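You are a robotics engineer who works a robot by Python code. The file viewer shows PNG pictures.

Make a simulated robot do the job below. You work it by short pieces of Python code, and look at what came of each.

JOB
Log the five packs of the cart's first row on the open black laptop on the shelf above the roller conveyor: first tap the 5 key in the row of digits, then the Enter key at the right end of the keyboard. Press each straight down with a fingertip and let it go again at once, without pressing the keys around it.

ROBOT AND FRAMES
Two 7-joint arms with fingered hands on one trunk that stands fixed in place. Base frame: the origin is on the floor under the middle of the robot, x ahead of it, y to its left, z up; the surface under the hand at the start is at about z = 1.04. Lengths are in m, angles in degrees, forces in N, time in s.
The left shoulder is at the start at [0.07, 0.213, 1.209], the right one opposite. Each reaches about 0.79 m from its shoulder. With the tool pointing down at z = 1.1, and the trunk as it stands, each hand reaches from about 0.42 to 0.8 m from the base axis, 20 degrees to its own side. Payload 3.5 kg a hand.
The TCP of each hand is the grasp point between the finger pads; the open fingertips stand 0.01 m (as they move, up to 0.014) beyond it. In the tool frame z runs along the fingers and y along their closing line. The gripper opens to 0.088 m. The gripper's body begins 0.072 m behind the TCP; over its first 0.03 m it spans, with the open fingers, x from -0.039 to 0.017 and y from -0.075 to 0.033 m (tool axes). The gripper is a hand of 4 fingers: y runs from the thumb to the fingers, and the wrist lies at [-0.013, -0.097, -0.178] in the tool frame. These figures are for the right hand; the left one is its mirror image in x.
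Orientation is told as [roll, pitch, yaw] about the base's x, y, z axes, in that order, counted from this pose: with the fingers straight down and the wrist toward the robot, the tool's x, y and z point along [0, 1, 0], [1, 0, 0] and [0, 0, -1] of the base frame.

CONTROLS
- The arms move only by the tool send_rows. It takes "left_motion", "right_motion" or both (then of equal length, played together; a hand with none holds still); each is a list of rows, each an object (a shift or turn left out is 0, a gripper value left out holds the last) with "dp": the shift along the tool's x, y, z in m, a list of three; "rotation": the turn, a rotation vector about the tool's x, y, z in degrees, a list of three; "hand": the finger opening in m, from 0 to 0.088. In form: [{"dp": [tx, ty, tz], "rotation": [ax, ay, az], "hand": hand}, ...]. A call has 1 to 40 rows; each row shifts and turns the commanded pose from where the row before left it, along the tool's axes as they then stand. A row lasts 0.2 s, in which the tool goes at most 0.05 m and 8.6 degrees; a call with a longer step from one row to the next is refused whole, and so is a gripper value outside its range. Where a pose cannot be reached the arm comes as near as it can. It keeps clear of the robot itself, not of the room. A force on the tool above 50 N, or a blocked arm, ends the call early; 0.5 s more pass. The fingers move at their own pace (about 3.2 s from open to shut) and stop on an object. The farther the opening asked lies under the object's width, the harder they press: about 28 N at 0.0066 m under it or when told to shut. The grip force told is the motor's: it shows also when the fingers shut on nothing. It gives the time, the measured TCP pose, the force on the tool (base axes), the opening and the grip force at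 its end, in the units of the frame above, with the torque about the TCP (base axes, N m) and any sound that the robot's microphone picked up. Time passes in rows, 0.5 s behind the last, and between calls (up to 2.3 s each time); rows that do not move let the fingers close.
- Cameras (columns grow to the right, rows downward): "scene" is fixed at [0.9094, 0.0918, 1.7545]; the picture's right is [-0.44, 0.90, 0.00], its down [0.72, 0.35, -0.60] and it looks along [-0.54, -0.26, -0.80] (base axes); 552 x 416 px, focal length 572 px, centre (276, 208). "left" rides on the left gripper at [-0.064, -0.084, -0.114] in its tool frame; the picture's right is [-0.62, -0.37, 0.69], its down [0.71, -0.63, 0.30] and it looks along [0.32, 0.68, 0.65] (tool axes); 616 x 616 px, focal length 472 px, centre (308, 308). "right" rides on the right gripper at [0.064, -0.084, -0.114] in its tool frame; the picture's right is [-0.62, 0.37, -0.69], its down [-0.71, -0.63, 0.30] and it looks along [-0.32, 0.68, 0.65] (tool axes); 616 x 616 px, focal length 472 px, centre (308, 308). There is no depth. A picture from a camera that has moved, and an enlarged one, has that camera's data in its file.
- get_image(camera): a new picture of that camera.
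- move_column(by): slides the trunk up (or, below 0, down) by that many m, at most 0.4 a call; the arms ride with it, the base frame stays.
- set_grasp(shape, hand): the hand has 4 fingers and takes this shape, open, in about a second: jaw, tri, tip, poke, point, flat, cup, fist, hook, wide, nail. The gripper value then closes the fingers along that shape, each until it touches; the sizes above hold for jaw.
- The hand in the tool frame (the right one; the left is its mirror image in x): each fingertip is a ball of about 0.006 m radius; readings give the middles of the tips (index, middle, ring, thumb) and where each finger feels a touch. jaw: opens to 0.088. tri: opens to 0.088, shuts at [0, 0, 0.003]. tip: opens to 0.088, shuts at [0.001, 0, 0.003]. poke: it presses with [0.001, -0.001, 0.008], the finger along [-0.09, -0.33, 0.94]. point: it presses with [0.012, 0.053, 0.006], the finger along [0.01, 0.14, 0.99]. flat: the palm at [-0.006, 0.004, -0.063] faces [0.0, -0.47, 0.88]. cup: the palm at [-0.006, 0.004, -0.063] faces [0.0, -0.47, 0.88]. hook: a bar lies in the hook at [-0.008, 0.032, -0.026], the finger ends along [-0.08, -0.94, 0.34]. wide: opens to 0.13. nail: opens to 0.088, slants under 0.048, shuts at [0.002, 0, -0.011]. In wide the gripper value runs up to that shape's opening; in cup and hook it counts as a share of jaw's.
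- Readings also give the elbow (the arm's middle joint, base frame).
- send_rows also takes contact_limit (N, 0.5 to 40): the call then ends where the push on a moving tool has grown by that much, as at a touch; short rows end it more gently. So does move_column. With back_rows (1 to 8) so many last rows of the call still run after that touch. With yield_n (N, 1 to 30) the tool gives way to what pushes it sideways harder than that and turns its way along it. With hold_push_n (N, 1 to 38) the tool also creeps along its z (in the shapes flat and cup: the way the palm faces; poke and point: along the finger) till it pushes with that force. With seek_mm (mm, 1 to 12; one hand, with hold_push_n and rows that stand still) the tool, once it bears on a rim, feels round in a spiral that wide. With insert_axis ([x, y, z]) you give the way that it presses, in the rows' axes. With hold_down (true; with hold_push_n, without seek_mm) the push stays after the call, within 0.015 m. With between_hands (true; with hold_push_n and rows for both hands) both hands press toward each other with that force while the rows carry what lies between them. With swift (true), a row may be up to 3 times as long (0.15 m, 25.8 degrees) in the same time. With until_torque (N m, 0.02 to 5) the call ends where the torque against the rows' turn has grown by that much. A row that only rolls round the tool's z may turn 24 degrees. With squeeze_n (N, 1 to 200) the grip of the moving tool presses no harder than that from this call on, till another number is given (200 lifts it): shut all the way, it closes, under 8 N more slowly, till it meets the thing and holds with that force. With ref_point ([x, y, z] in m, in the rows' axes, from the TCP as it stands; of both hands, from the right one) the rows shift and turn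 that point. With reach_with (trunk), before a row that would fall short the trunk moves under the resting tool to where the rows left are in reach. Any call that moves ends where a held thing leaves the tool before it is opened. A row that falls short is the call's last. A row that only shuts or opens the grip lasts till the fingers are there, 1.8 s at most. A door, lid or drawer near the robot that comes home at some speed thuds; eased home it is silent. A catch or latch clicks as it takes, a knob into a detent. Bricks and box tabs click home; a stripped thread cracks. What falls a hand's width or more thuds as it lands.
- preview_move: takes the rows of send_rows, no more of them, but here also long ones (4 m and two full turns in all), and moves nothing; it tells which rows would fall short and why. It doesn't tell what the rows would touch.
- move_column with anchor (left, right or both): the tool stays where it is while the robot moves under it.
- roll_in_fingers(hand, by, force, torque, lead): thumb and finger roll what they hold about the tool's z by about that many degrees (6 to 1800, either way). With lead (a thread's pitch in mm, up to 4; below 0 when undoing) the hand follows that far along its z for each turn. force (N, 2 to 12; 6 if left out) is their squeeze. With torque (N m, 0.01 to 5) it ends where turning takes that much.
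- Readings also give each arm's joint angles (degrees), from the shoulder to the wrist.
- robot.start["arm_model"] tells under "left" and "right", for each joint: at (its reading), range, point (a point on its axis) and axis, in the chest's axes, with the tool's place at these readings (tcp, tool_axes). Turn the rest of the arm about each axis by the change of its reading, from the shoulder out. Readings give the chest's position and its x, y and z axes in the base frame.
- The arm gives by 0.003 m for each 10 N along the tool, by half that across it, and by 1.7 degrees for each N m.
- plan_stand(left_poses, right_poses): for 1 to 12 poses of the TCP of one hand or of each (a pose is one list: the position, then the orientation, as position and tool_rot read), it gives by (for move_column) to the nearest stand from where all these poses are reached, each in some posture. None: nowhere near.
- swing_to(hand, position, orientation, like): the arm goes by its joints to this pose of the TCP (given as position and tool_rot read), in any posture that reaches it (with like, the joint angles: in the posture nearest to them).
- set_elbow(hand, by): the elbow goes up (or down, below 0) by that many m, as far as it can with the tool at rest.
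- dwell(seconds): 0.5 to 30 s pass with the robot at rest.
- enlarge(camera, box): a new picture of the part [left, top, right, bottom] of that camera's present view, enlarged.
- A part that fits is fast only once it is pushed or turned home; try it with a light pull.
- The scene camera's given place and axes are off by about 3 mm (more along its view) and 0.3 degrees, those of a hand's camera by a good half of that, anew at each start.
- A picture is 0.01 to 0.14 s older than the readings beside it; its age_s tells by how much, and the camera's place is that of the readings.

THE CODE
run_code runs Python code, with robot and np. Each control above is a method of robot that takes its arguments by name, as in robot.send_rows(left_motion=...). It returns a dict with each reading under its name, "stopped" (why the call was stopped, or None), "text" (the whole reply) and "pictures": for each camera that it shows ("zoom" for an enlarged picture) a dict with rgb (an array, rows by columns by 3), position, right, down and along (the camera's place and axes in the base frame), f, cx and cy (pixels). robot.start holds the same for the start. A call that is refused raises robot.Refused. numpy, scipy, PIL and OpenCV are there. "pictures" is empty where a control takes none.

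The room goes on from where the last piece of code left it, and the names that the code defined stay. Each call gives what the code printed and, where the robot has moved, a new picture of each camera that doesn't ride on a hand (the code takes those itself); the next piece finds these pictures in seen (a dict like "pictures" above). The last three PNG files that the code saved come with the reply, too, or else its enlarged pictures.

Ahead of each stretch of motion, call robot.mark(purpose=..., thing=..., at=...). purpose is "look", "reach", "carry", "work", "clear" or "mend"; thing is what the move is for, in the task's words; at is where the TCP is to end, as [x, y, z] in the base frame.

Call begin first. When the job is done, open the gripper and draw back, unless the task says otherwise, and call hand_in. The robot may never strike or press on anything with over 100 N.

Request:
begin()

```text
The code runs in /workdir/runs/start0.
time: 0.0
left_position: [0.4954, 0.1261, 1.2971]
left_tool_rot: [0.0, 0.1, 0.0]
left_wrist_force: [-0.2, -0.2, -0.3]
left_ft_torque: [-0.01, -0.02, -0.01]
left_gripper_width: 0.0876
left_grip_force: 0.1
left_shape: jaw
left_fingertips: [[-0.0048, 0.0495, 0.0022], [0.0099, 0.05, 0.0029], [0.0234, 0.0497, 0.0005], [0.0004, -0.0496, 0.0009]]
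left_joint angles: [164.2, 17.3, 47.7, 93.6, 58.2, -33.3, -17.5]
left_elbow: [0.1684, 0.2782, 1.481]
right_position: [0.4883, -0.3167, 1.2491]
right_tool_rot: [0.0, 0.1, 0.0]
right_wrist_force: [-0.5, -0.2, -0.3]
right_ft_torque: [0.0, -0.02, 0.0]
right_gripper_width: 0.0876
right_grip_force: 0.0
right_shape: jaw
right_fingertips: [[0.0051, 0.0485, 0.0017], [-0.0086, 0.0496, 0.0023], [-0.0234, 0.0502, -0.0004], [-0.0007, -0.0493, 0.0016]]
right_joint angles: [158.1, -16.4, -55.8, 100.7, -60.5, -24.7, 8.2]
right_elbow: [0.1939, -0.1522, 1.4709]
trunk travel left (down, up): [-0.772, 0.068]
chest position: [0.0029, -0.001, 1.2084]
chest axes: [[1.0, -0.0002, -0.0025], [0.0002, 1.0, 0.0001], [0.0025, -0.0001, 1.0]]
at 0 s; pictures: scene
```

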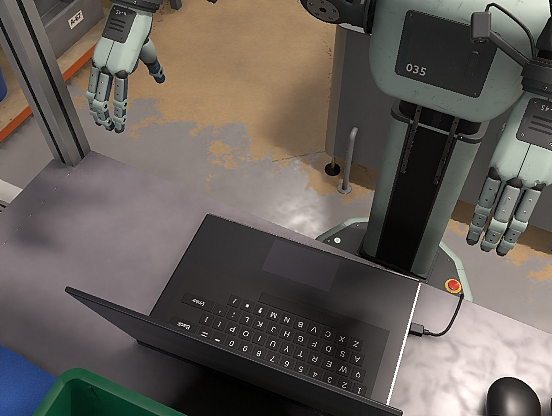

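```python
from PIL import Image
print(robot.start.keys())
s=robot.start['pictures']['scene']
print({k:v for k,v in s.items() if k!='rgb'})
z=robot.enlarge(camera='scene',box=[150,250,400,416])
print(z['text'])
Z=z['pictures']['zoom']
print({k:v for k,v in Z.items() if k!='rgb'},Z['rgb'].shape)
Image.fromarray(Z['rgb']).save('z.png')
L=robot.get_image(camera='left')['pictures']['left']
R=robot.get_image(camera='right')['pictures']['right']
Image.fromarray(L['rgb']).save('l.png');Image.fromarray(R['rgb']).save('r.png')
for c in (L,R): print({k:v for k,v in c.items() if k!='rgb'})
print(robot.start['arm_model'])
```

```text
dict_keys(['stopped', 'text', 'time', 'left_position', 'left_tool_rot', 'left_wrist_force', 'left_ft_torque', 'left_gripper_width', 'left_grip_force', 'left_shape', 'left_fingertips', 'left_joint angles', 'left_elbow', 'right_position', 'right_tool_rot', 'right_wrist_force', 'right_ft_torque', 'right_gripper_width', 'right_grip_force', 'right_shape', 'right_fingertips', 'right_joint angles', 'right_elbow', 'trunk travel left (down, up)', 'chest position', 'chest axes', 'pictures', 'arm_model'])
{'position': array([0.9094, 0.0918, 1.7545]), 'right': array([-0.4397,  0.8981,  0.    ]), 'down': array([ 0.7197,  0.3523, -0.5982]), 'along': array([-0.5373, -0.263 , -0.8013]), 'f': 571.5, 'cx': 276.0, 'cy': 208.0, 'age_s': 0.135}
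2.21 times; it has an f, cx and cy of its own
{'position': array([0.9094, 0.0918, 1.7545]), 'right': array([-0.4397,  0.8981,  0.    ]), 'down': array([ 0.7197,  0.3523, -0.5982]), 'along': array([-0.5373, -0.263 , -0.8013]), 'f': 1261.8, 'cx': 278.2, 'cy': -43.3, 'age_s': 0.135} (416, 552, 3)
{'position': array([0.4125, 0.0615, 1.4093]), 'right': array([-0.3701, -0.6189, -0.6928]), 'down': array([-0.6306,  0.715 , -0.3018]), 'along': array([ 0.6822,  0.3252, -0.6549]), 'f': 472.5, 'cx': 308.0, 'cy': 308.0, 'age_s': 0.123}
{'position': array([ 0.4037, -0.2536,  1.3623]), 'right': array([ 0.3685, -0.6192,  0.6934]), 'down': array([-0.6306, -0.7146, -0.3029]), 'along': array([ 0.683 , -0.3256, -0.6538]), 'f': 472.5, 'cx': 308.0, 'cy': 308.0, 'age_s': 0.114}
{'left': {'at': [164.21, 17.29, 47.67, 93.65, 58.2, -33.32, -17.53], 'range': [[-66.0, 170.0], [-23.0, 147.0], [-147.0, 147.0], [2.0, 144.0], [-84.0, 84.0], [-115.0, 115.0], [-172.0, 172.0]], 'point': [[0.0669, 0.1456, 0.0003], [0.0669, 0.2131, 0.0003], [0.0897, 0.2394, 0.0817], [0.1633, 0.2804, 0.2725], [0.325, 0.1274, 0.2928], [0.3917, 0.1393, 0.2676], [0.425, 0.1393, 0.2238]], 'axis': [[0.0, -1.0, 0.0001], [-0.963, 0.0, 0.2696], [-0.2574, -0.2973, -0.9194], [0.6579, 0.643, -0.3921], [0.3019, 0.2518, 0.9195], [0.2397, -0.9535, 0.1824], [-0.6051, 0.0002, 0.7961]], 'slides': [False, False, False, False, False, False, False], 'tcp': [0.4893, 0.1267, 0.0902], 'tool_axes': [[0.0001, 1.0, -0.0001], [1.0, -0.0001, 0.0041], [0.0041, -0.0001, -1.0]]}, 'right': {'at': [158.1, -16.43, -55.82, 100.73, -60.54, -24.73, 8.24], 'range': [[-66.0, 170.0], [-23.0, 147.0], [-147.0, 147.0], [2.0, 144.0], [-84.0, 84.0], [-115.0, 115.0], [-172.0, 172.0]], 'point': [[0.0669, -0.1452, 0.0004], [0.0669, -0.2127, 0.0004], [0.0984, -0.1877, 0.0792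], [0.1894, -0.1522, 0.2635], [0.3206, -0.3328, 0.2541], [0.3842, -0.3285, 0.2199], [0.4174, -0.3285, 0.1762]], 'axis': [[0.0, -1.0, 0.0001], [0.9288, -0.0001, -0.3706], [0.3555, 0.283, 0.8908], [0.7095, 0.5387, -0.4543], [-0.4626, -0.1302, -0.877], [0.1139, -0.9897, 0.0869], [0.6051, -0.0003, -0.7962]], 'slides': [False, False, False, False, False, False, False], 'tcp': [0.4818, -0.316, 0.0425], 'tool_axes': [[0.0002, 1.0, -0.0002], [1.0, -0.0002, 0.0041], [0.0041, -0.0002, -1.0]]}}
at 0 s; pictures: z.png, l.png, r.png
```

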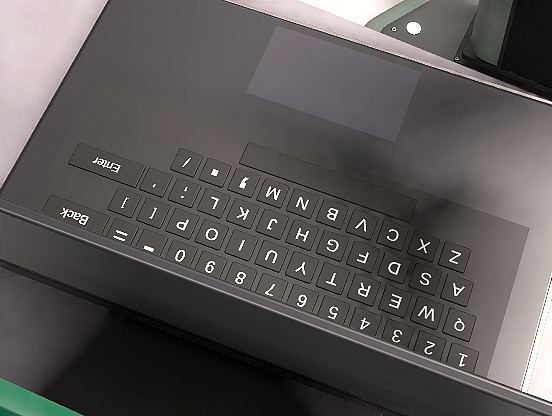

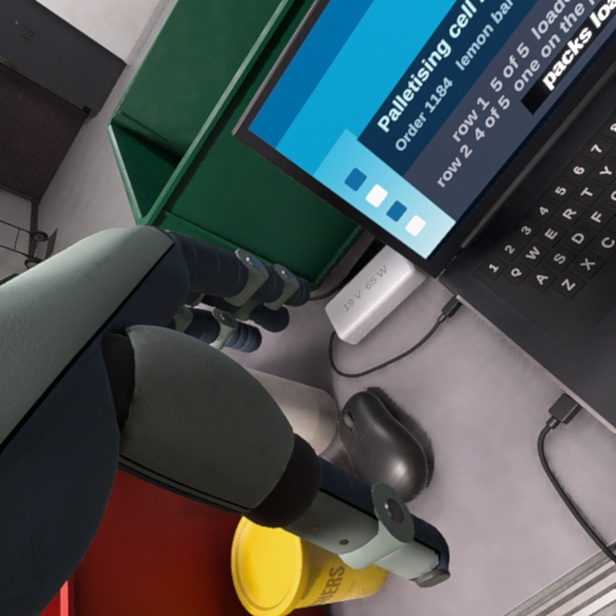

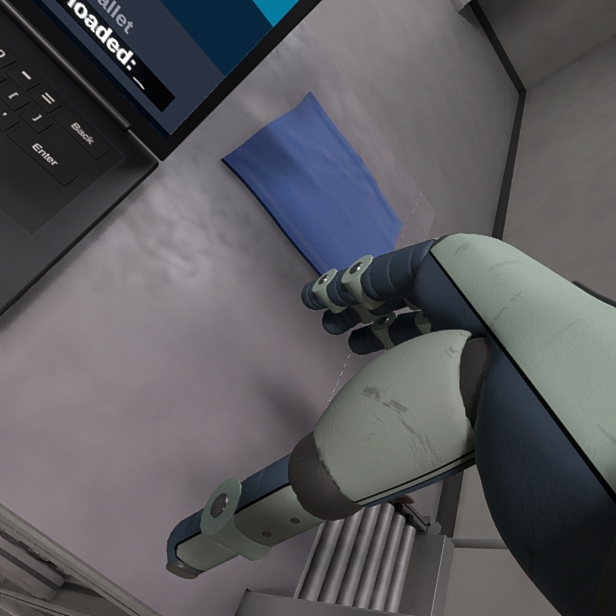

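```python
def enl(cam,box,name):
    Z=robot.enlarge(camera=cam,box=box)['pictures']['zoom']
    Image.fromarray(Z['rgb']).save(name)
    print(name,{k:v for k,v in Z.items() if k in('f','cx','cy')},Z['rgb'].shape)
    return Z
S1=enl('scene',[260,310,380,400],'s1.png')
S2=enl('scene',[165,275,285,365],'s2.png')
L1=enl('left',[466,140,616,290],'l1.png')
```

```text
s1.png {'f': 2628.8, 'cx': 73.6, 'cy': -468.2} (416, 552, 3)
s2.png {'f': 2628.8, 'cx': 510.6, 'cy': -307.2} (416, 552, 3)
l1.png {'f': 1940.5, 'cx': -648.9, 'cy': 689.9} (616, 616, 3)
at 0 s; pictures: s1.png, s2.png, l1.png
```

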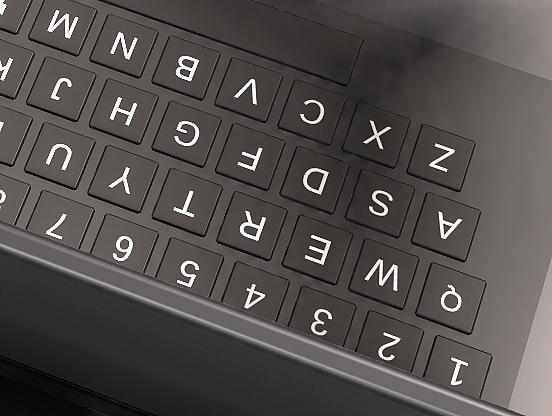

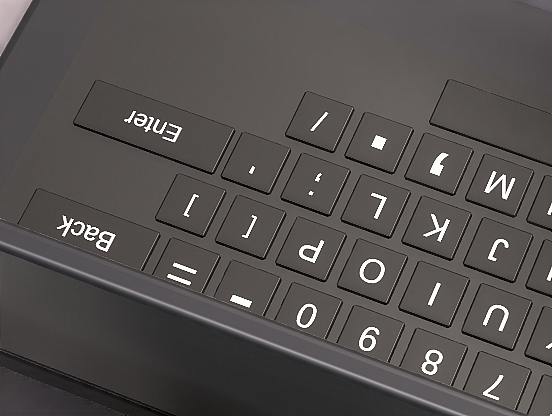

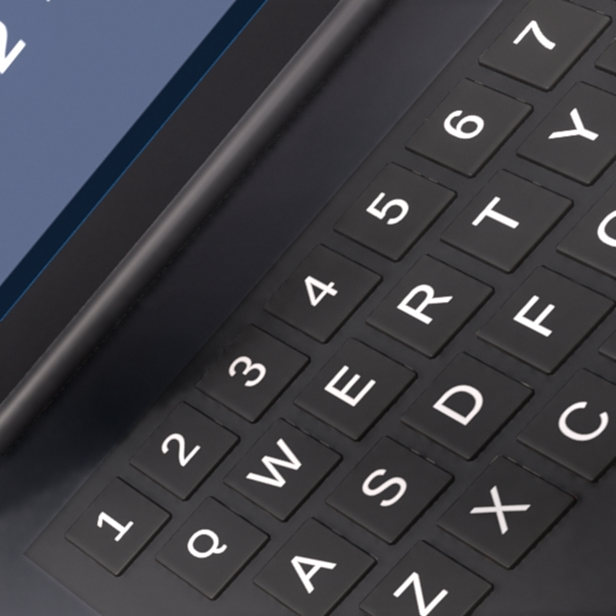

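```python
R1=enl('right',[0,45,150,195],'r1.png')
```

```text
r1.png {'f': 1940.5, 'cx': 1264.9, 'cy': 1080.1} (616, 616, 3)
at 0 s; pictures: r1.png
```

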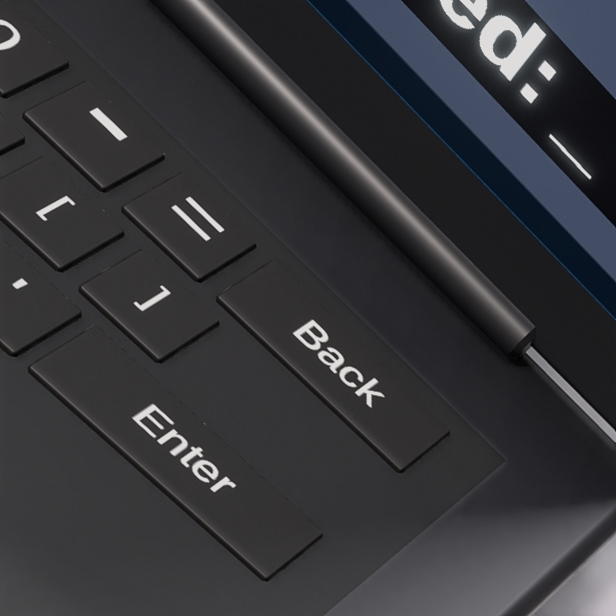

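```python
np.set_printoptions(precision=4,suppress=True,linewidth=150)
def ray(c,u,v):
    d=c['along']+c['right']*(u-c['cx'])/c['f']+c['down']*(v-c['cy'])/c['f']
    return np.array(c['position']),d/np.linalg.norm(d)
def tri(*obs):
    A=np.zeros((3,3));b=np.zeros(3);rs=[ray(*o) for o in obs]
    for p,d in rs:
        M=np.eye(3)-np.outer(d,d);A+=M;b+=M@p
    x=np.linalg.solve(A,b)
    return x,[float(np.linalg.norm(np.cross(x-p,d))) for p,d in rs]
def onz(c,u,v,z):
    p,d=ray(c,u,v);return p+d*(z-p[2])/d[2]
def proj(c,x):
    d=np.array(x)-c['position'];w=d@c['along']
    return np.array([c['cx']+c['f']*(d@c['right'])/w,c['cy']+c['f']*(d@c['down'])/w])
ks1={'1':(459,371),'2':(389,346),'3':(321,321),'4':(255,297),'5':(188,273),'6':(123,249),'7':(56,226),'Q':(452,301),'W':(384,274),'E':(317,249),'R':(252,226),'T':(186,203),'Y':(122,180),'A':(445,226),'S':(380,203),'D':(315,181),'F':(251,158),'Z':(442,158),'X':(377,135),'C':(312,112)}
kl1={'1':(116,526),'2':(181,450),'3':(247,371),'4':(320,291),'5':(388,209),'6':(463,124),'7':(535,37),'Q':(207,545),'W':(277,465),'E':(350,386),'R':(427,303),'T':(499,216),'Y':(574,128),'A':(312,573),'S':(384,487),'D':(458,404),'F':(537,316),'X':(499,509),'C':(584,420)}
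K={}
for k in kl1:
    x,e=tri((S1,*ks1[k]),(L1,*kl1[k]));K[k]=x;print(k,x,np.round(e,4))
ks2={'Enter':(153,126),'Back':(86,233),'=':(181,274),'-':(241,300),']':(191,206),'[':(250,227),"'":(254,170)}
kr1={'Enter':(184,451),'Back':(338,364),'=':(197,218),'-':(108,124),']':(153,299),'[':(55,208),"'":(20,283)}
for k in kr1:
    x,e=tri((S2,*ks2[k]),(R1,*kr1[k]));K[k]=x;print(k,x,np.round(e,4))
print('screen top left',tri((s,402,412),(L,234,133)))
for uv in [(208,214),(419,282),(390,400),(150,315)]: print(onz(s,*uv,1.055))
print(onz(L,437,277,1.055),onz(R,161,162,1.055))
```

```text
1 [0.646  0.0741 1.0515] [0.0043 0.0043]
2 [0.6479 0.0548 1.0517] [0.0042 0.0042]
3 [0.6496 0.0356 1.0523] [0.0042 0.0042]
4 [0.6511 0.0163 1.0519] [0.0046 0.0046]
5 [ 0.653  -0.0027  1.0523] [0.0043 0.0043]
6 [ 0.6545 -0.022   1.0524] [0.0045 0.0045]
7 [ 0.6567 -0.0412  1.0526] [0.0042 0.0042]
Q [0.6285 0.0654 1.0511] [0.0043 0.0043]
W [0.6298 0.0459 1.0521] [0.0043 0.0043]
E [0.6312 0.0266 1.052 ] [0.0042 0.0042]
R [0.6326 0.0074 1.0516] [0.0045 0.0045]
T [ 0.6347 -0.0117  1.0523] [0.0044 0.0044]
Y [ 0.6366 -0.0306  1.0529] [0.0043 0.0043]
A [0.609  0.0564 1.0505] [0.0038 0.0038]
S [0.611  0.0372 1.0517] [0.0042 0.0042]
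D [0.6129 0.0184 1.0518] [0.0042 0.0042]
F [ 0.6145 -0.0008  1.0522] [0.0044 0.0044]
X [0.5925 0.0287 1.0517] [0.0043 0.0043]
C [0.594  0.0092 1.0518] [0.0045 0.0045]
Enter [ 0.6292 -0.1675  1.0486] [0.003 0.003]
Back [ 0.6675 -0.1672  1.0488] [0.0029 0.0029]
= [ 0.6665 -0.1356  1.049 ] [0.0028 0.0028]
- [ 0.6661 -0.1162  1.0491] [0.0029 0.0029]
] [ 0.6469 -0.1442  1.0487] [0.003 0.003]
[ [ 0.6451 -0.1252  1.0488] [0.0029 0.0029]
' [ 0.6289 -0.1334  1.0488] [0.0033 0.0033]
screen top left (array([0.7292, 0.1168, 1.2682]), [0.004125371426001067, 0.004125371426001054])
[ 0.4959 -0.2254  1.055 ]
[0.4683 0.0976 1.055 ]
[0.6419 0.1159 1.055 ]
[ 0.6753 -0.2108  1.055 ]
[0.6801 0.1085 1.055 ] [ 0.706  -0.2188  1.055 ]
at 0 s; pictures: none, as the robot has not moved
```

```python
import cv2
from scipy.optimize import least_squares
from scipy.spatial.transform import Rotation as Rot
def cent(c,uv,r,thr=None):
    g=c['rgb'].astype(float).mean(2)
    yy,xx=np.mgrid[:g.shape[0],:g.shape[1]]
    m=(xx-uv[0])**2+(yy-uv[1])**2<r*r
    t=(np.median(g[m])+g[m].max())/2
    w=m&(g>t)
    return np.array([xx[w].mean()+.5,yy[w].mean()+.5])
obs=[]
for k,uv in ks1.items(): obs.append(('scene',S1,k,cent(S1,uv,25)))
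for k,uv in ks2.items(): obs.append(('scene',S2,k,cent(S2,uv,38 if len(k)>1 else 22)))
for k,uv in kl1.items(): obs.append(('left',L1,k,cent(L1,uv,36)))
for k,uv in kr1.items(): obs.append(('right',R1,k,cent(R1,uv,72 if len(k)>1 else 36)))
def corr(c,e):
    M=np.array([c['right'],c['down'],c['along']]).T
    M2=M@Rot.from_rotvec(e[3:]).as_matrix()
    d=dict(c);d['position']=c['position']+M@e[:3];d['right'],d['down'],d['along']=M2.T
    return d
def BA(obs,extra=None):
    names=sorted({o[2] for o in obs})
    x0=[0]*18+[1.052]
    for n in names:
        o=[o for o in obs if o[2]==n][0];x0+=list(onz(o[1],*o[3],1.052)[:2])
    sig=np.array([.003,.003,.005]+[np.radians(.3)]*3+([.0018,.0018,.003]+[np.radians(.18)]*3)*2)
    idx={'scene':0,'left':6,'right':12}
    def f(x):
        r=list(x[:18]/sig)
        for cam,c,k,uv in obs:
            i=19+2*names.index(k)
            r+=list((proj(corr(c,x[idx[cam]:idx[cam]+6]),[x[i],x[i+1],x[18]])-uv)/1.0)
        if extra: r+=list(extra(x))
        return np.array(r)
    so=least_squares(f,np.array(x0,float),x_scale=0.001)
    C=np.linalg.inv(so.jac.T@so.jac);sd=np.sqrt(np.diag(C))
    P={n:np.array([so.x[19+2*i],so.x[20+2*i],so.x[18]]) for i,n in enumerate(names)}
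    E={k:so.x[i:i+6] for k,i in idx.items()}
    print('rms',np.sqrt(np.mean(so.fun[18:]**2)),'prior',so.fun[:18].round(2),'z',so.x[18],sd[18],'sd5',sd[19+2*names.index('5'):][:2])
    return P,E
P,E=BA(obs)
for k in ['1','4','5','6','7','=','Enter','Back','T','F']: print(k,P[k])
print('pitch',np.linalg.norm(P['1']-P['='])/11)
print('screen top left',tri((corr(s,E['scene']),402,412),(corr(L,E['left']),234,133)))
print('screen top right',onz(corr(s,E['scene']),66,288,1.268))
print(robot.plan_stand(right_poses=[[0.6,-0.015,1.10,0,0,0],[0.6,-0.015,1.055,0,0,0],[0.576,-0.18,1.055,0,0,0]]))
print(robot.preview_move(right_motion=[{'dp':[0.30,0.11,0.15]},{'dp':[0,0,0.045]},{'dp':[0,0,-0.03]},{'dp':[-0.165,-0.024,0]},{'dp':[0,0,0.03]}])['text'])
```

```text
rms 0.21767617903894937 prior [-0.66 -0.49  0.06  0.43 -0.83  0.33  0.01  0.4   0.87 -0.38 -0.42 -0.08  0.18 -0.07 -0.41  0.03  0.01  0.26] z 1.052593444008277 0.003072381445689565 sd5 [0.0023 0.0015]
1 [0.6461 0.0718 1.0526]
4 [0.6513 0.0141 1.0526]
5 [ 0.6531 -0.0047  1.0526]
6 [ 0.6544 -0.0238  1.0526]
7 [ 0.6572 -0.0432  1.0526]
= [ 0.6657 -0.1386  1.0526]
Enter [ 0.6285 -0.17    1.0526]
Back [ 0.6668 -0.1694  1.0526]
T [ 0.6356 -0.0133  1.0526]
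F [ 0.615  -0.0024  1.0526]
pitch 0.019214545270457257
screen top left (array([0.7278, 0.1151, 1.2674]), [0.0008701928963225815, 0.000870192896322625])
screen top right [ 0.7576 -0.2134  1.268 ]
{'stopped': None, 'text': 'by: 0.0', 'by': 0.0, 'pictures': {}}
every row is in reach
right fingertips at the last pose, as now bent (base frame): [[0.622, -0.176, 1.052], [0.623, -0.19, 1.051], [0.623, -0.204, 1.054], [0.523, -0.181, 1.053]]
at 0 s; pictures: scene
```

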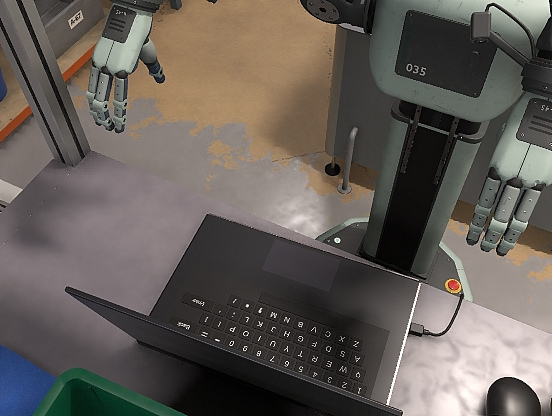

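```python
R0=np.array([[0,1,0],[1,0,0],[0,0,-1.]]).T
def Rm(rpy): return Rot.from_euler('xyz',rpy,degrees=True).as_matrix()@R0
ori=[0,6,5]
tgt=P['5']+[0,0,0.025]-Rm(ori)@np.array([0.012,0.053,0.006])
robot.mark(purpose='reach',thing='the 5 key',at=[float(v) for v in tgt])
st=robot.set_grasp(shape='point',hand='right')
print(st['text'])
Rb=robot.get_image(camera='right')['pictures']['right'];Image.fromarray(Rb['rgb']).save('r.png')
S3=enl('scene',[60,20,200,150],'s3.png')
def tips(st): return np.array(st['right_position'])+np.array(st['right_fingertips'])@Rm(st['right_tool_rot']).T
print(tips(st),proj(corr(S3,E['scene']),tips(st)[0]),proj(corr(Rb,E['right']),tips(st)[0]))
st_point=st
```

```text
time: 1.6
left_position: [0.4955, 0.1265, 1.2975]
left_tool_rot: [0.0, 0.1, 0.0]
left_wrist_force: [0.1, -0.4, 0.3]
left_ft_torque: [0.01, 0.0, -0.05]
left_gripper_width: 0.0876
left_grip_force: 0.0
left_shape: jaw
left_fingertips: [[-0.0048, 0.0495, 0.0022], [0.0099, 0.05, 0.0029], [0.0234, 0.0497, 0.0005], [0.0004, -0.0496, 0.0009]]
left_joint angles: [164.2, 17.2, 47.6, 93.5, 58.2, -33.5, -17.7]
left_elbow: [0.1684, 0.2782, 1.481]
right_position: [0.4883, -0.3164, 1.2495]
right_tool_rot: [0.0, 0.1, 0.0]
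right_wrist_force: [0.8, 0.6, 0.1]
right_ft_torque: [-0.02, -0.01, -0.01]
right_gripper_width: 0.0002
right_grip_force: 0.0
right_shape: point
right_fingertips: [[0.0115, 0.0542, -0.0007], [-0.0076, -0.0051, -0.046], [-0.0208, -0.0079, -0.0504], [0.0171, 0.0286, -0.0223]]
right_joint angles: [158.1, -16.4, -55.8, 100.6, -60.6, -24.9, 8.3]
right_elbow: [0.1939, -0.1522, 1.4709]
trunk travel left (down, up): [-0.772, 0.068]
chest position: [0.0028, -0.001, 1.2084]
chest axes: [[1.0, 0.0, -0.0025], [0.0, 1.0, 0.0001], [0.0025, -0.0001, 1.0]]
s3.png {'f': 1828.7, 'cx': 743.2, 'cy': 601.6} (416, 552, 3)
[[ 0.5425 -0.3049  1.2501]
 [ 0.4833 -0.324   1.2955]
 [ 0.4805 -0.3372  1.2999]
 [ 0.5169 -0.2993  1.2718]] [251.2079 346.0695] [320.0426 266.7366]
at 2 s; pictures: scene, r.png, s3.png
```

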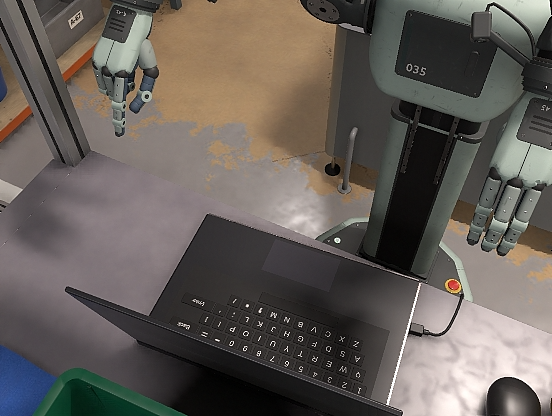

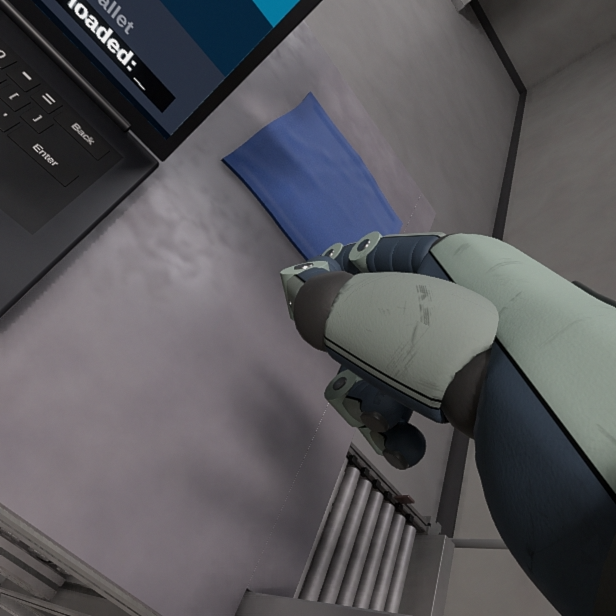

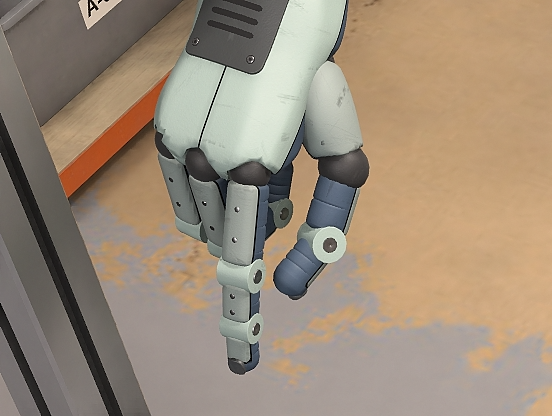

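```python
S4=robot.enlarge(camera='scene',box=[80,85,172,154])['pictures']['zoom']
TIP=np.array(st['right_fingertips'][0])
def pose(st): return np.array(st['right_position']),Rm(st['right_tool_rot'])
def rows_from(p,Rc,poses):
    rows=[]
    for q,Rq in poses:
        rows.append({'dp':[float(v) for v in Rc.T@(q-p)],'rotation':[float(v) for v in Rot.from_matrix(Rc.T@Rq).as_rotvec(degrees=True)]})
        p,Rc=q,Rq
    return rows
def bez(pts,R_a,R_b,n):
    out=[];rv=Rot.from_matrix(R_a.T@R_b).as_rotvec()
    for i in range(1,n+1):
        t=i/n;u=t*t*(3-2*t)
        q=[np.array(p,float) for p in pts]
        while len(q)>1: q=[a*(1-u)+b*u for a,b in zip(q[:-1],q[1:])]
        out.append((q[0],R_a@Rot.from_rotvec(rv*u).as_matrix()))
    return out
Rt=Rm(ori)
p0,Ra=pose(st)
tgt=P['5']+[0,0,0.031]-Rt@TIP
rows=rows_from(p0,Ra,bez([p0,tgt+[-0.02,-0.04,0.09],tgt],Ra,Rt,15))
print(max(np.linalg.norm(r['dp']) for r in rows))
pv=robot.preview_move(right_motion=rows);print(pv['text'])
if pv['text'].startswith('every row'):
    robot.mark(purpose='reach',thing='the 5 key',at=[float(v) for v in tgt])
    st=robot.send_rows(right_motion=rows)
    print(st['text']);print(tgt,tips(st))
    Rc=robot.get_image(camera='right')['pictures']['right'];Image.fromarray(Rc['rgb']).save('r.png')
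    Lc=robot.get_image(camera='left')['pictures']['left'];Image.fromarray(Lc['rgb']).save('l.png')
    L2=enl('left',[466,140,616,290],'l2.png')
    print(proj(corr(L2,E['left']),tips(st)[0]))
```

```text
0.04011653106509935
every row is in reach
right fingertips at the last pose, as now bent (base frame): [[0.652, -0.005, 1.083], [0.599, -0.029, 1.135], [0.598, -0.042, 1.139], [0.628, -0.001, 1.108]]
time: 6.0
left_position: [0.4963, 0.1275, 1.2965]
left_tool_rot: [0.0, 0.1, 0.0]
left_wrist_force: [-0.1, -1.2, -0.4]
left_ft_torque: [-0.01, -0.01, -0.01]
left_gripper_width: 0.0876
left_grip_force: 0.0
left_shape: jaw
left_fingertips: [[-0.0048, 0.0495, 0.0022], [0.0099, 0.05, 0.0029], [0.0234, 0.0497, 0.0005], [0.0004, -0.0496, 0.0009]]
left_joint angles: [164.3, 17.3, 47.7, 93.8, 58.3, -33.4, -17.5]
left_elbow: [0.1684, 0.2782, 1.481]
right_position: [0.5991, -0.0212, 1.0893]
right_tool_rot: [0.0, 6.0, 4.7]
right_wrist_force: [0.3, -0.3, -0.1]
right_ft_torque: [0.03, -0.02, 0.02]
right_gripper_width: 0.0002
right_grip_force: 0.0
right_shape: point
right_fingertips: [[0.0107, 0.0525, -0.0009], [-0.0087, -0.0064, -0.0481], [-0.0211, -0.0083, -0.0538], [0.015, 0.026, -0.0231]]
right_joint angles: [140.5, -14.9, 17.0, 80.5, 10.0, -27.5, 10.8]
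right_elbow: [0.2715, -0.1293, 1.4121]
right joints allow a turn about the tool's z of: [0.0, -90.0]
trunk travel left (down, up): [-0.772, 0.068]
chest position: [0.0038, 0.0016, 1.2087]
chest axes: [[1.0, 0.0, -0.0031], [0.0, 1.0, -0.0007], [0.0031, 0.0007, 1.0]]
[ 0.6003 -0.0208  1.0886] [[ 0.6504 -0.0063  1.0847]
 [ 0.5985 -0.03    1.1378]
 [ 0.5982 -0.0424  1.1437]
 [ 0.626  -0.0039  1.1096]]
l2.png {'f': 1940.5, 'cx': -648.9, 'cy': 689.9} (616, 616, 3)
[353.9001 120.9082]
at 6 s; pictures: scene, r.png, l.png, l2.png
```

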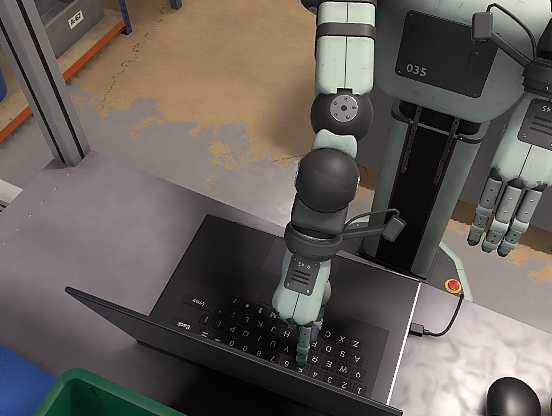

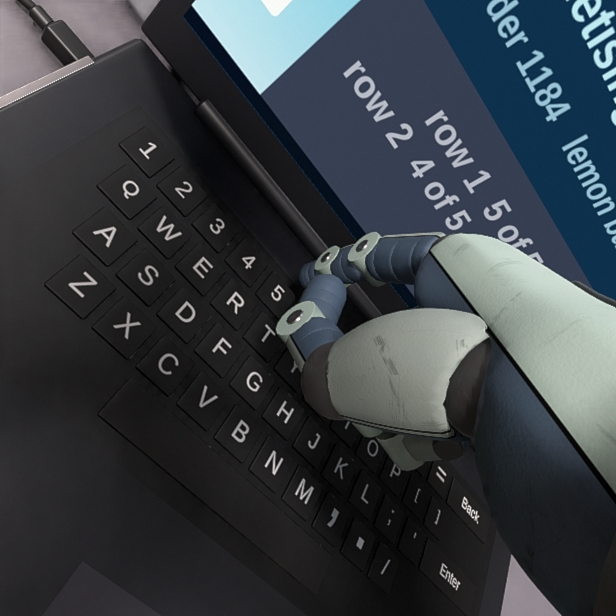

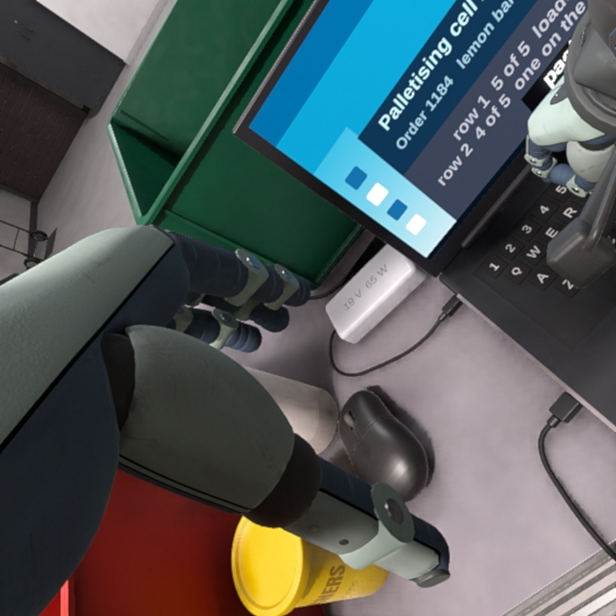

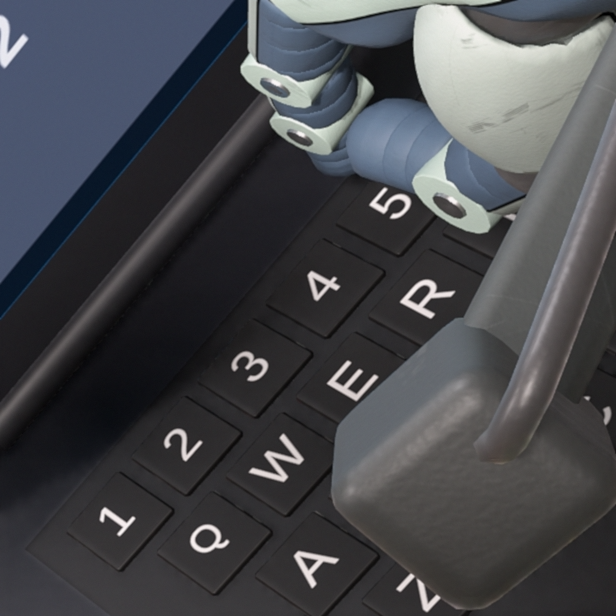

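```python
st_hover=st
S5=enl('scene',[260,325,352,394],'s5.png')
R2=enl('right',[245,215,365,335],'r2.png')
L3=enl('left',[505,130,605,230],'l3.png')
for c,n in((S5,'scene'),(R2,'right'),(L3,'left')):
    print(n,proj(corr(c,E[n]),tips(st)[0]),proj(c,tips(st)[0]),'thumb',proj(corr(c,E[n]),tips(st)[3]),'5',proj(corr(c,E[n]),P['5']))
```

```text
s5.png {'f': 3428.9, 'cx': 96.0, 'cy': -701.0} (416, 552, 3)
r2.png {'f': 2425.7, 'cx': 323.4, 'cy': 477.4} (616, 616, 3)
l3.png {'f': 2910.8, 'cx': -1213.5, 'cy': 1096.5} (616, 616, 3)
scene [248.6977 192.7907] [222.2915 177.1013] thumb [313.0461  46.2214] 5 [245.3687 266.643 ]
right [381.1971 314.782 ] [386.0204 311.8381] thumb [440.735  387.7724] 5 [138.949  388.4878]
left [290.726  242.9976] [274.0648 259.1631] thumb [354.5369 243.1918] 5 [354.4629 368.4063]
at 6 s; pictures: s5.png, r2.png, l3.png
```

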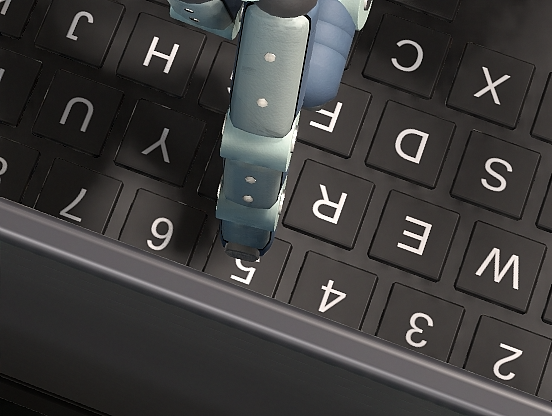

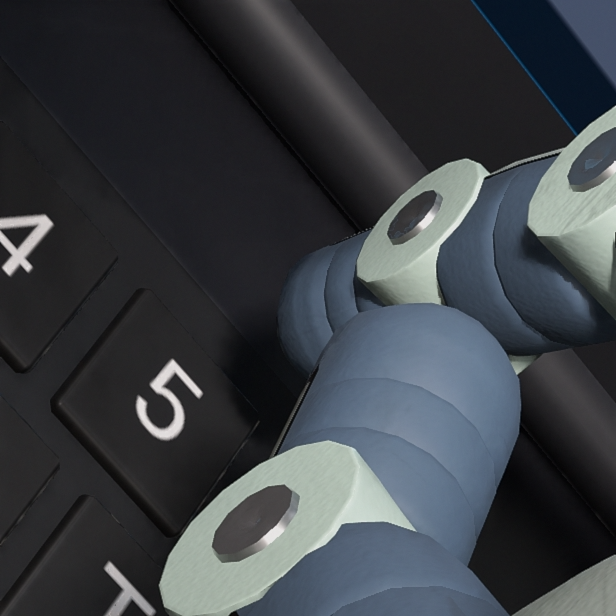

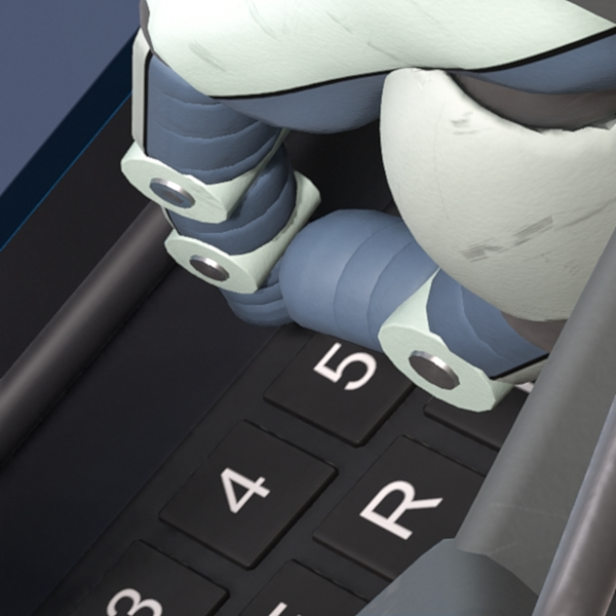

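```python
kr={'1':(148,150),'2':(183,189),'3':(217,227),'4':(249,262),'5':(278,293),'Q':(130,189),'W':(168,229),'E':(203,267),'R':(235,302),'A':(105,236),'S':(147,276),'D':(184,313),'F':(220,347),'Z':(82,285),'X':(127,326),'C':(168,363),'Enter':(450,577),'Back':(470,511),'=':(440,475),']':(437,516)}
RA=enl('right',[60,130,310,380],'ra.png');RB=enl('right',[380,455,530,605],'rb.png')
obs2=list(obs)
for k,uv in kr.items():
    c=RB if k in('Enter','Back','=',']') else RA
    p,d=ray(Rc,*uv);w=proj(c,p+d)
    r=(19 if len(k)>1 else 15)*c['f']/Rc['f']
    w=cent(c,cent(c,w,r),r)
    obs2.append(('right',c,k,w))
P2,E2=BA(obs2)
for k in ['1','4','5','6','7','=','Enter','Back','T','F']: print(k,P2[k])
print('pitch',np.linalg.norm(P2['1']-P2['='])/11)
o=[(corr(S5,E2['scene']),245,228),(corr(R2,E2['right']),345,314),(corr(L3,E2['left']),267,282)]
print('tip seen',tri(*o),tri(o[0],o[1]),tri(o[0],o[2]),'read',tips(st)[0])
c=corr(R2,E2['right']);zk=P2['5'][2]
cs=np.array([onz(c,*uv,zk) for uv in[(143,287),(55,404),(175,534),(260,420)]]);print(cs,cs.mean(0))
c=corr(R1,E2['right'])
cs=np.array([onz(c,*uv,zk) for uv in[(29,366),(90,324),(323,534),(266,578)]]);print(cs,cs.mean(0))
print('DIP screw',tri((corr(R2,E2['right']),413,215),(corr(L3,E2['left']),208,266)))
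Image.fromarray(S4['rgb']).save('s4.png');print(proj(corr(S4,E2['scene']),tips(st_point)[0]))
```

```text
ra.png {'f': 1164.3, 'cx': 611.1, 'cy': 438.6} (616, 616, 3)
rb.png {'f': 1940.5, 'cx': -295.7, 'cy': -603.7} (616, 616, 3)
rms 0.26533960053337663 prior [-0.91 -0.68  0.25  0.67 -0.64  0.38 -0.19  0.04  0.45 -0.14 -0.57 -0.1  -0.43 -0.42  0.17  0.57  0.02  1.1 ] z 1.0550442185018398 0.001656118566917951 sd5 [0.0016 0.0014]
1 [0.6455 0.0711 1.055 ]
4 [0.6506 0.0135 1.055 ]
5 [ 0.6524 -0.0052  1.055 ]
6 [ 0.6537 -0.0242  1.055 ]
7 [ 0.6564 -0.0436  1.055 ]
= [ 0.6648 -0.1387  1.055 ]
Enter [ 0.6277 -0.1698  1.055 ]
Back [ 0.6658 -0.1692  1.055 ]
T [ 0.6349 -0.0139  1.055 ]
F [ 0.6143 -0.0029  1.055 ]
pitch 0.01915107042981941
tip seen (array([ 0.6537, -0.0046,  1.0784]), [0.0009444995461714832, 0.0005838329870367419, 0.00120031475517159]) (array([ 0.6534, -0.0052,  1.0779]), [0.0004192738822961074, 0.0004192738822961216]) (array([ 0.6539, -0.0044,  1.0792]), [0.00098373248377047, 0.00098373248377044]) read [ 0.6504 -0.0063  1.0847]
[[ 0.6582  0.0032  1.055 ]
 [ 0.6429  0.0017  1.055 ]
 [ 0.6443 -0.0135  1.055 ]
 [ 0.6595 -0.0126  1.055 ]] [ 0.6512 -0.0053  1.055 ]
[[ 0.6176 -0.1484  1.055 ]
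 [ 0.6321 -0.1466  1.055 ]
 [ 0.6364 -0.1923  1.055 ]
 [ 0.6214 -0.1934  1.055 ]] [ 0.6269 -0.1702  1.055 ]
DIP screw (array([0.6541, 0.0003, 1.0895]), [0.0003039307245869958, 0.00030393072458691813])
[252.1183 266.5488]
at 6 s; pictures: ra.png, rb.png, s4.png
```

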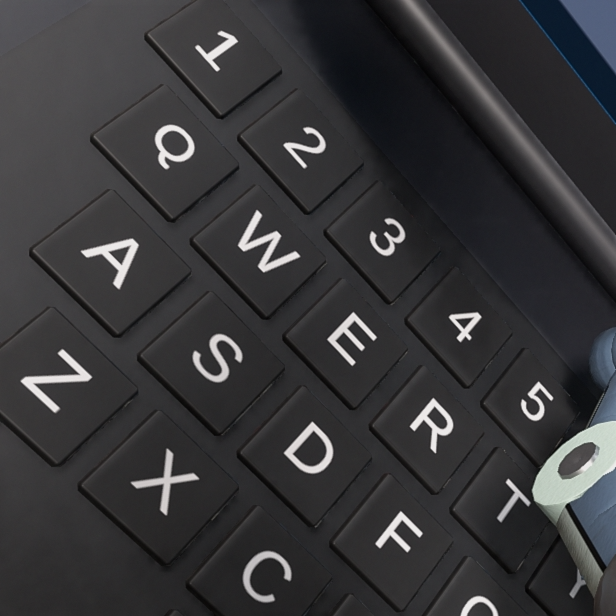

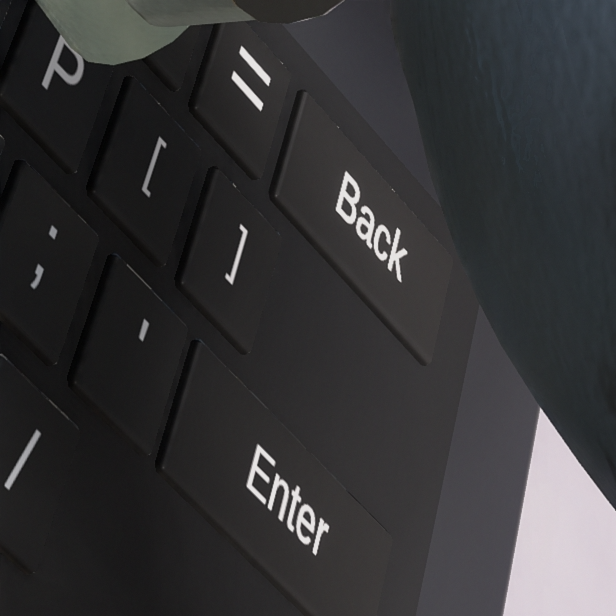

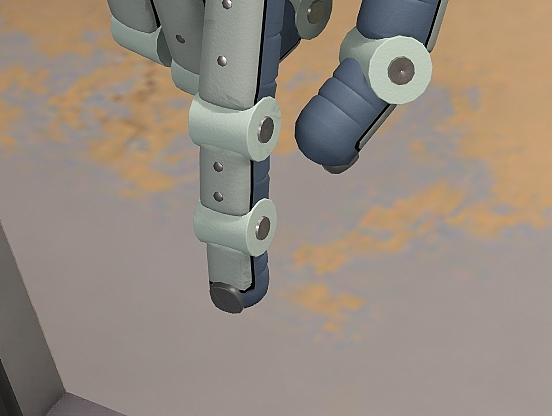

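```python
def vrows(R,steps): return [{'dp':[float(v) for v in R.T@np.array(d,float)]} for d in steps]
p,Rn=pose(st)
steps=[[-0.0005,0,-0.005],[0,0,-0.005]]+[[0,0,-0.0025]]*8+[[0,0,0.016],[0,0,0.008]]
robot.mark(purpose='work',thing='the 5 key',at=[float(v) for v in p+[-0.0005,0,-0.023]])
st=robot.send_rows(right_motion=vrows(Rt,steps),contact_limit=2.5,back_rows=2)
print(st['stopped']);print(st['text']);print(tips(st))
Rd=robot.get_image(camera='right')['pictures']['right'];Image.fromarray(Rd['rgb']).save('r.png')
Ld=robot.get_image(camera='left')['pictures']['left'];Image.fromarray(Ld['rgb']).save('l.png')
```

```text
None
time: 9.1
left_position: [0.4961, 0.1274, 1.2967]
left_tool_rot: [0.0, 0.1, 0.0]
left_wrist_force: [-0.1, 0.1, -1.0]
left_ft_torque: [0.0, 0.01, -0.01]
left_gripper_width: 0.0876
left_grip_force: 0.1
left_shape: jaw
left_fingertips: [[-0.0048, 0.0495, 0.0022], [0.0099, 0.05, 0.0029], [0.0234, 0.0497, 0.0005], [0.0004, -0.0496, 0.0009]]
left_joint angles: [164.3, 17.3, 47.7, 93.8, 58.2, -33.4, -17.5]
left_elbow: [0.1684, 0.2782, 1.481]
right_position: [0.5983, -0.0204, 1.0915]
right_tool_rot: [0.0, 6.1, 4.6]
right_wrist_force: [0.2, 0.3, 0.4]
right_ft_torque: [-0.01, 0.0, 0.03]
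right_gripper_width: 0.0805
right_grip_force: 0.0
right_shape: point
right_fingertips: [[0.0122, 0.052, -0.0003], [-0.0087, -0.0064, -0.0481], [-0.0211, -0.0083, -0.0538], [0.015, 0.026, -0.0231]]
right_joint angles: [140.2, -13.1, 20.1, 80.4, 14.0, -27.5, 8.2]
right_elbow: [0.2731, -0.1364, 1.4124]
right joints allow a turn about the tool's z of: [0.0, -90.0]
a touch in row 9; it went on from row 11
trunk travel left (down, up): [-0.772, 0.068]
chest position: [0.0037, 0.0015, 1.2087]
chest axes: [[1.0, 0.0, -0.003], [0.0, 1.0, -0.0006], [0.003, 0.0006, 1.0]]
heard: click
[[ 0.6489 -0.0041  1.0863]
 [ 0.5977 -0.0292  1.14  ]
 [ 0.5975 -0.0416  1.1459]
 [ 0.6253 -0.0032  1.1117]]
at 9 s; pictures: scene, r.png, l.png
```

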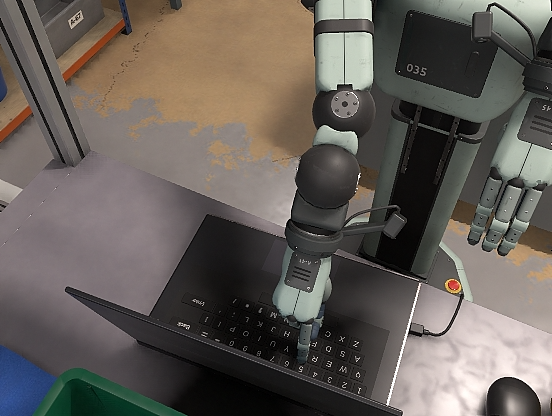

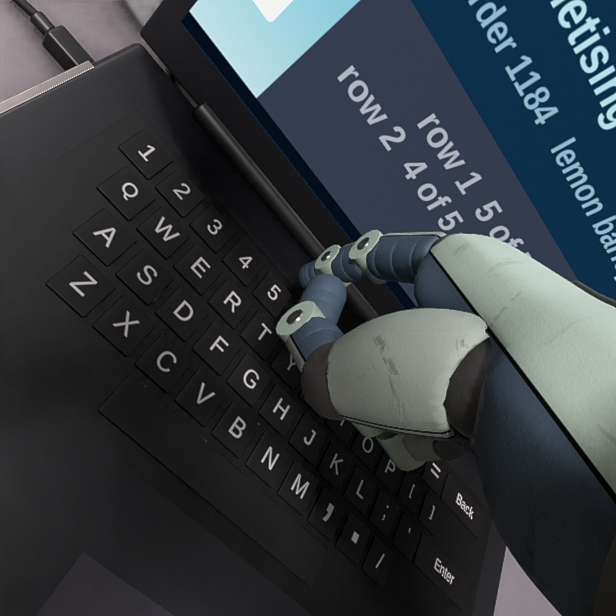

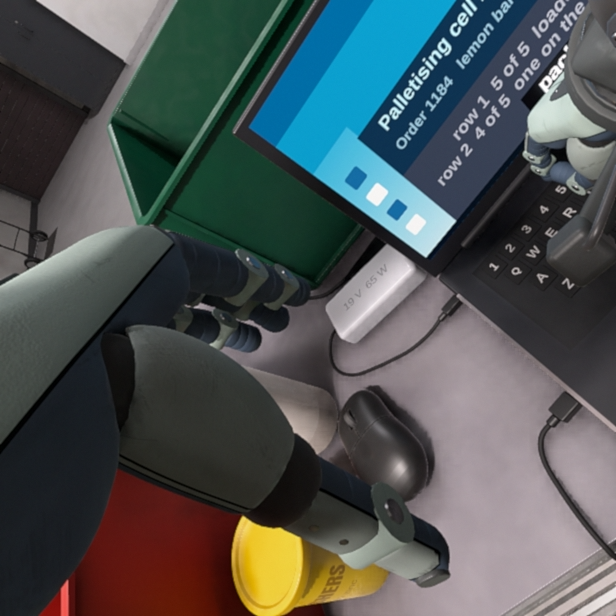

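```python
p,Rn=pose(st)
tgt=p+[-0.0245,-0.166,-0.002]
rows=rows_from(p,Rn,bez([p,(p+tgt)/2+[0,0,0.015],tgt],Rn,Rn,8))
pv=robot.preview_move(right_motion=rows);print(pv['text'])
if pv['text'].startswith('every row'):
    robot.mark(purpose='reach',thing='the Enter key',at=[float(v) for v in tgt])
    st=robot.send_rows(right_motion=rows)
    print(st['stopped'],st['right_position'],st['right_tool_rot'],st['right_wrist_force'],st['right_fingertips']);print(tgt,tips(st))
    Re=robot.get_image(camera='right')['pictures']['right'];Image.fromarray(Re['rgb']).save('r.png')
    S6=enl('scene',[150,262,242,331],'s6.png')
    R3=enl('right',[225,215,365,355],'r3.png')
```

```text
every row is in reach
right fingertips at the last pose, as now bent (base frame): [[0.626, -0.17, 1.083], [0.575, -0.195, 1.137], [0.575, -0.208, 1.142], [0.602, -0.169, 1.109]]
None [0.575, -0.1879, 1.0906] [0.0, 6.2, 4.7] [-1.0, -0.8, -0.3] [[0.0122, 0.052, -0.0003], [-0.0087, -0.0064, -0.0481], [-0.0211, -0.0083, -0.0538], [0.015, 0.026, -0.0231]]
[ 0.5738 -0.1864  1.0895] [[ 0.6256 -0.1715  1.0853]
 [ 0.5745 -0.1967  1.1391]
 [ 0.5743 -0.2091  1.145 ]
 [ 0.602  -0.1706  1.1108]]
s6.png {'f': 3428.9, 'cx': 756.0, 'cy': -323.0} (416, 552, 3)
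r3.png {'f': 2079.2, 'cx': 365.2, 'cy': 409.2} (616, 616, 3)
at 11 s; pictures: scene, r.png, s6.png, r3.png
```

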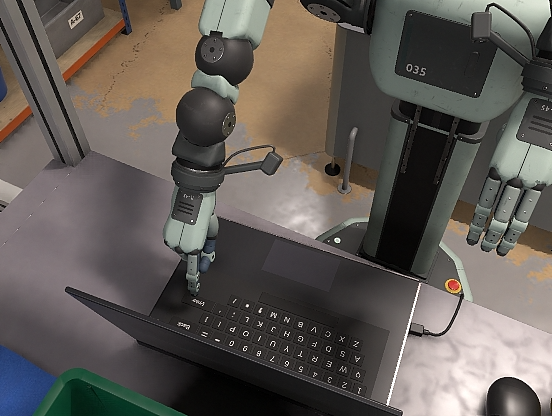

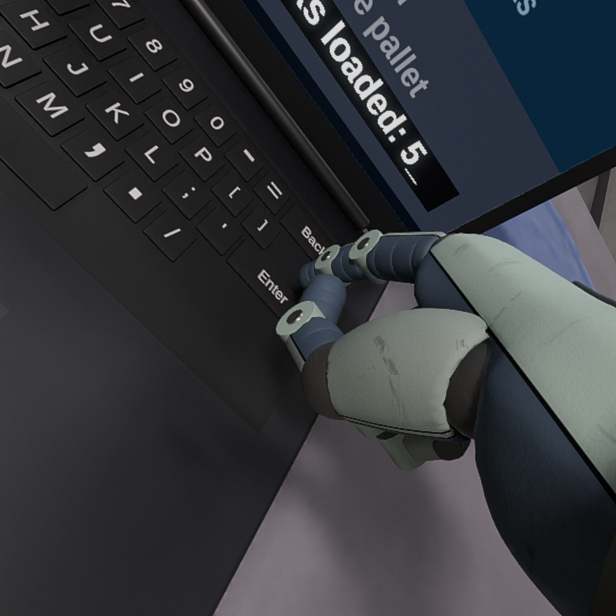

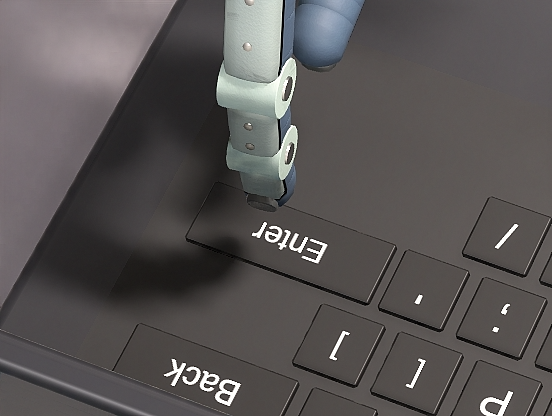

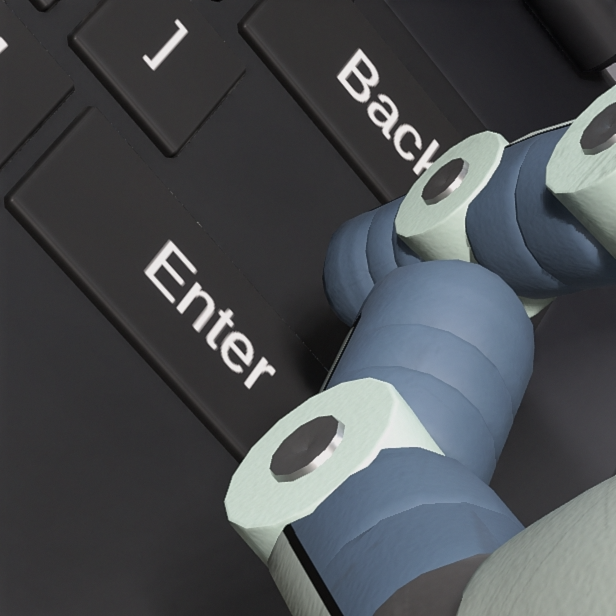

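```python
t,e=tri((corr(S6,E2['scene']),269,184),(corr(R3,E2['right']),381,268));print(t,e)
off=np.array([0.6269,-0.1702])-t[:2];print(off)
if abs(off[0])<0.004 and abs(off[1])<0.006:
    p,Rn=pose(st)
    steps=[[-0.001,0,-0.0048],[0,0,-0.005]]+[[0,0,-0.0025]]*9+[[0,0,0.016],[0,0,0.010]]
    robot.mark(purpose='work',thing='the Enter key',at=[float(v) for v in p+[-0.001,0,-0.023]])
    st=robot.send_rows(right_motion=vrows(Rn,steps),contact_limit=2.5,back_rows=2)
    print(st['stopped']);print(st['text'])
    Rf=robot.get_image(camera='right')['pictures']['right'];Image.fromarray(Rf['rgb']).save('r.png')
    Lf=robot.get_image(camera='left')['pictures']['left'];Image.fromarray(Lf['rgb']).save('l.png')
```

```text
[ 0.6272 -0.1725  1.0793] [0.0003097359396813595, 0.0003097359396812373]
[-0.0003  0.0023]
None
time: 14.5
left_position: [0.4957, 0.1268, 1.2964]
left_tool_rot: [0.0, 0.1, 0.0]
left_wrist_force: [0.2, 0.1, -0.6]
left_ft_torque: [0.01, 0.0, 0.0]
left_gripper_width: 0.0876
left_grip_force: 0.0
left_shape: jaw
left_fingertips: [[-0.0048, 0.0495, 0.0022], [0.0099, 0.05, 0.0029], [0.0234, 0.0497, 0.0005], [0.0004, -0.0496, 0.0009]]
left_joint angles: [164.3, 17.3, 47.7, 93.7, 58.2, -33.4, -17.5]
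left_elbow: [0.1684, 0.2782, 1.481]
right_position: [0.5732, -0.1877, 1.0936]
right_tool_rot: [0.0, 6.2, 4.7]
right_wrist_force: [0.8, 0.3, -0.1]
right_ft_torque: [0.01, -0.01, 0.05]
right_gripper_width: 0.0001
right_grip_force: 0.1
right_shape: point
right_fingertips: [[0.0122, 0.0526, -0.0005], [-0.0087, -0.0064, -0.0481], [-0.0211, -0.0083, -0.0538], [0.015, 0.026, -0.0231]]
right_joint angles: [148.3, 4.9, 7.1, 97.8, 6.4, -19.6, -7.3]
right_elbow: [0.2502, -0.2323, 1.4422]
right joints allow a turn about the tool's z of: [60.0, -90.0]
a touch in row 9; it went on from row 12
trunk travel left (down, up): [-0.772, 0.068]
chest position: [0.0033, -0.0001, 1.209]
chest axes: [[1.0, 0.0, -0.0026], [0.0, 1.0, 0.0], [0.0026, 0.0, 1.0]]
heard: click
at 15 s; pictures: scene, r.png, l.png
```

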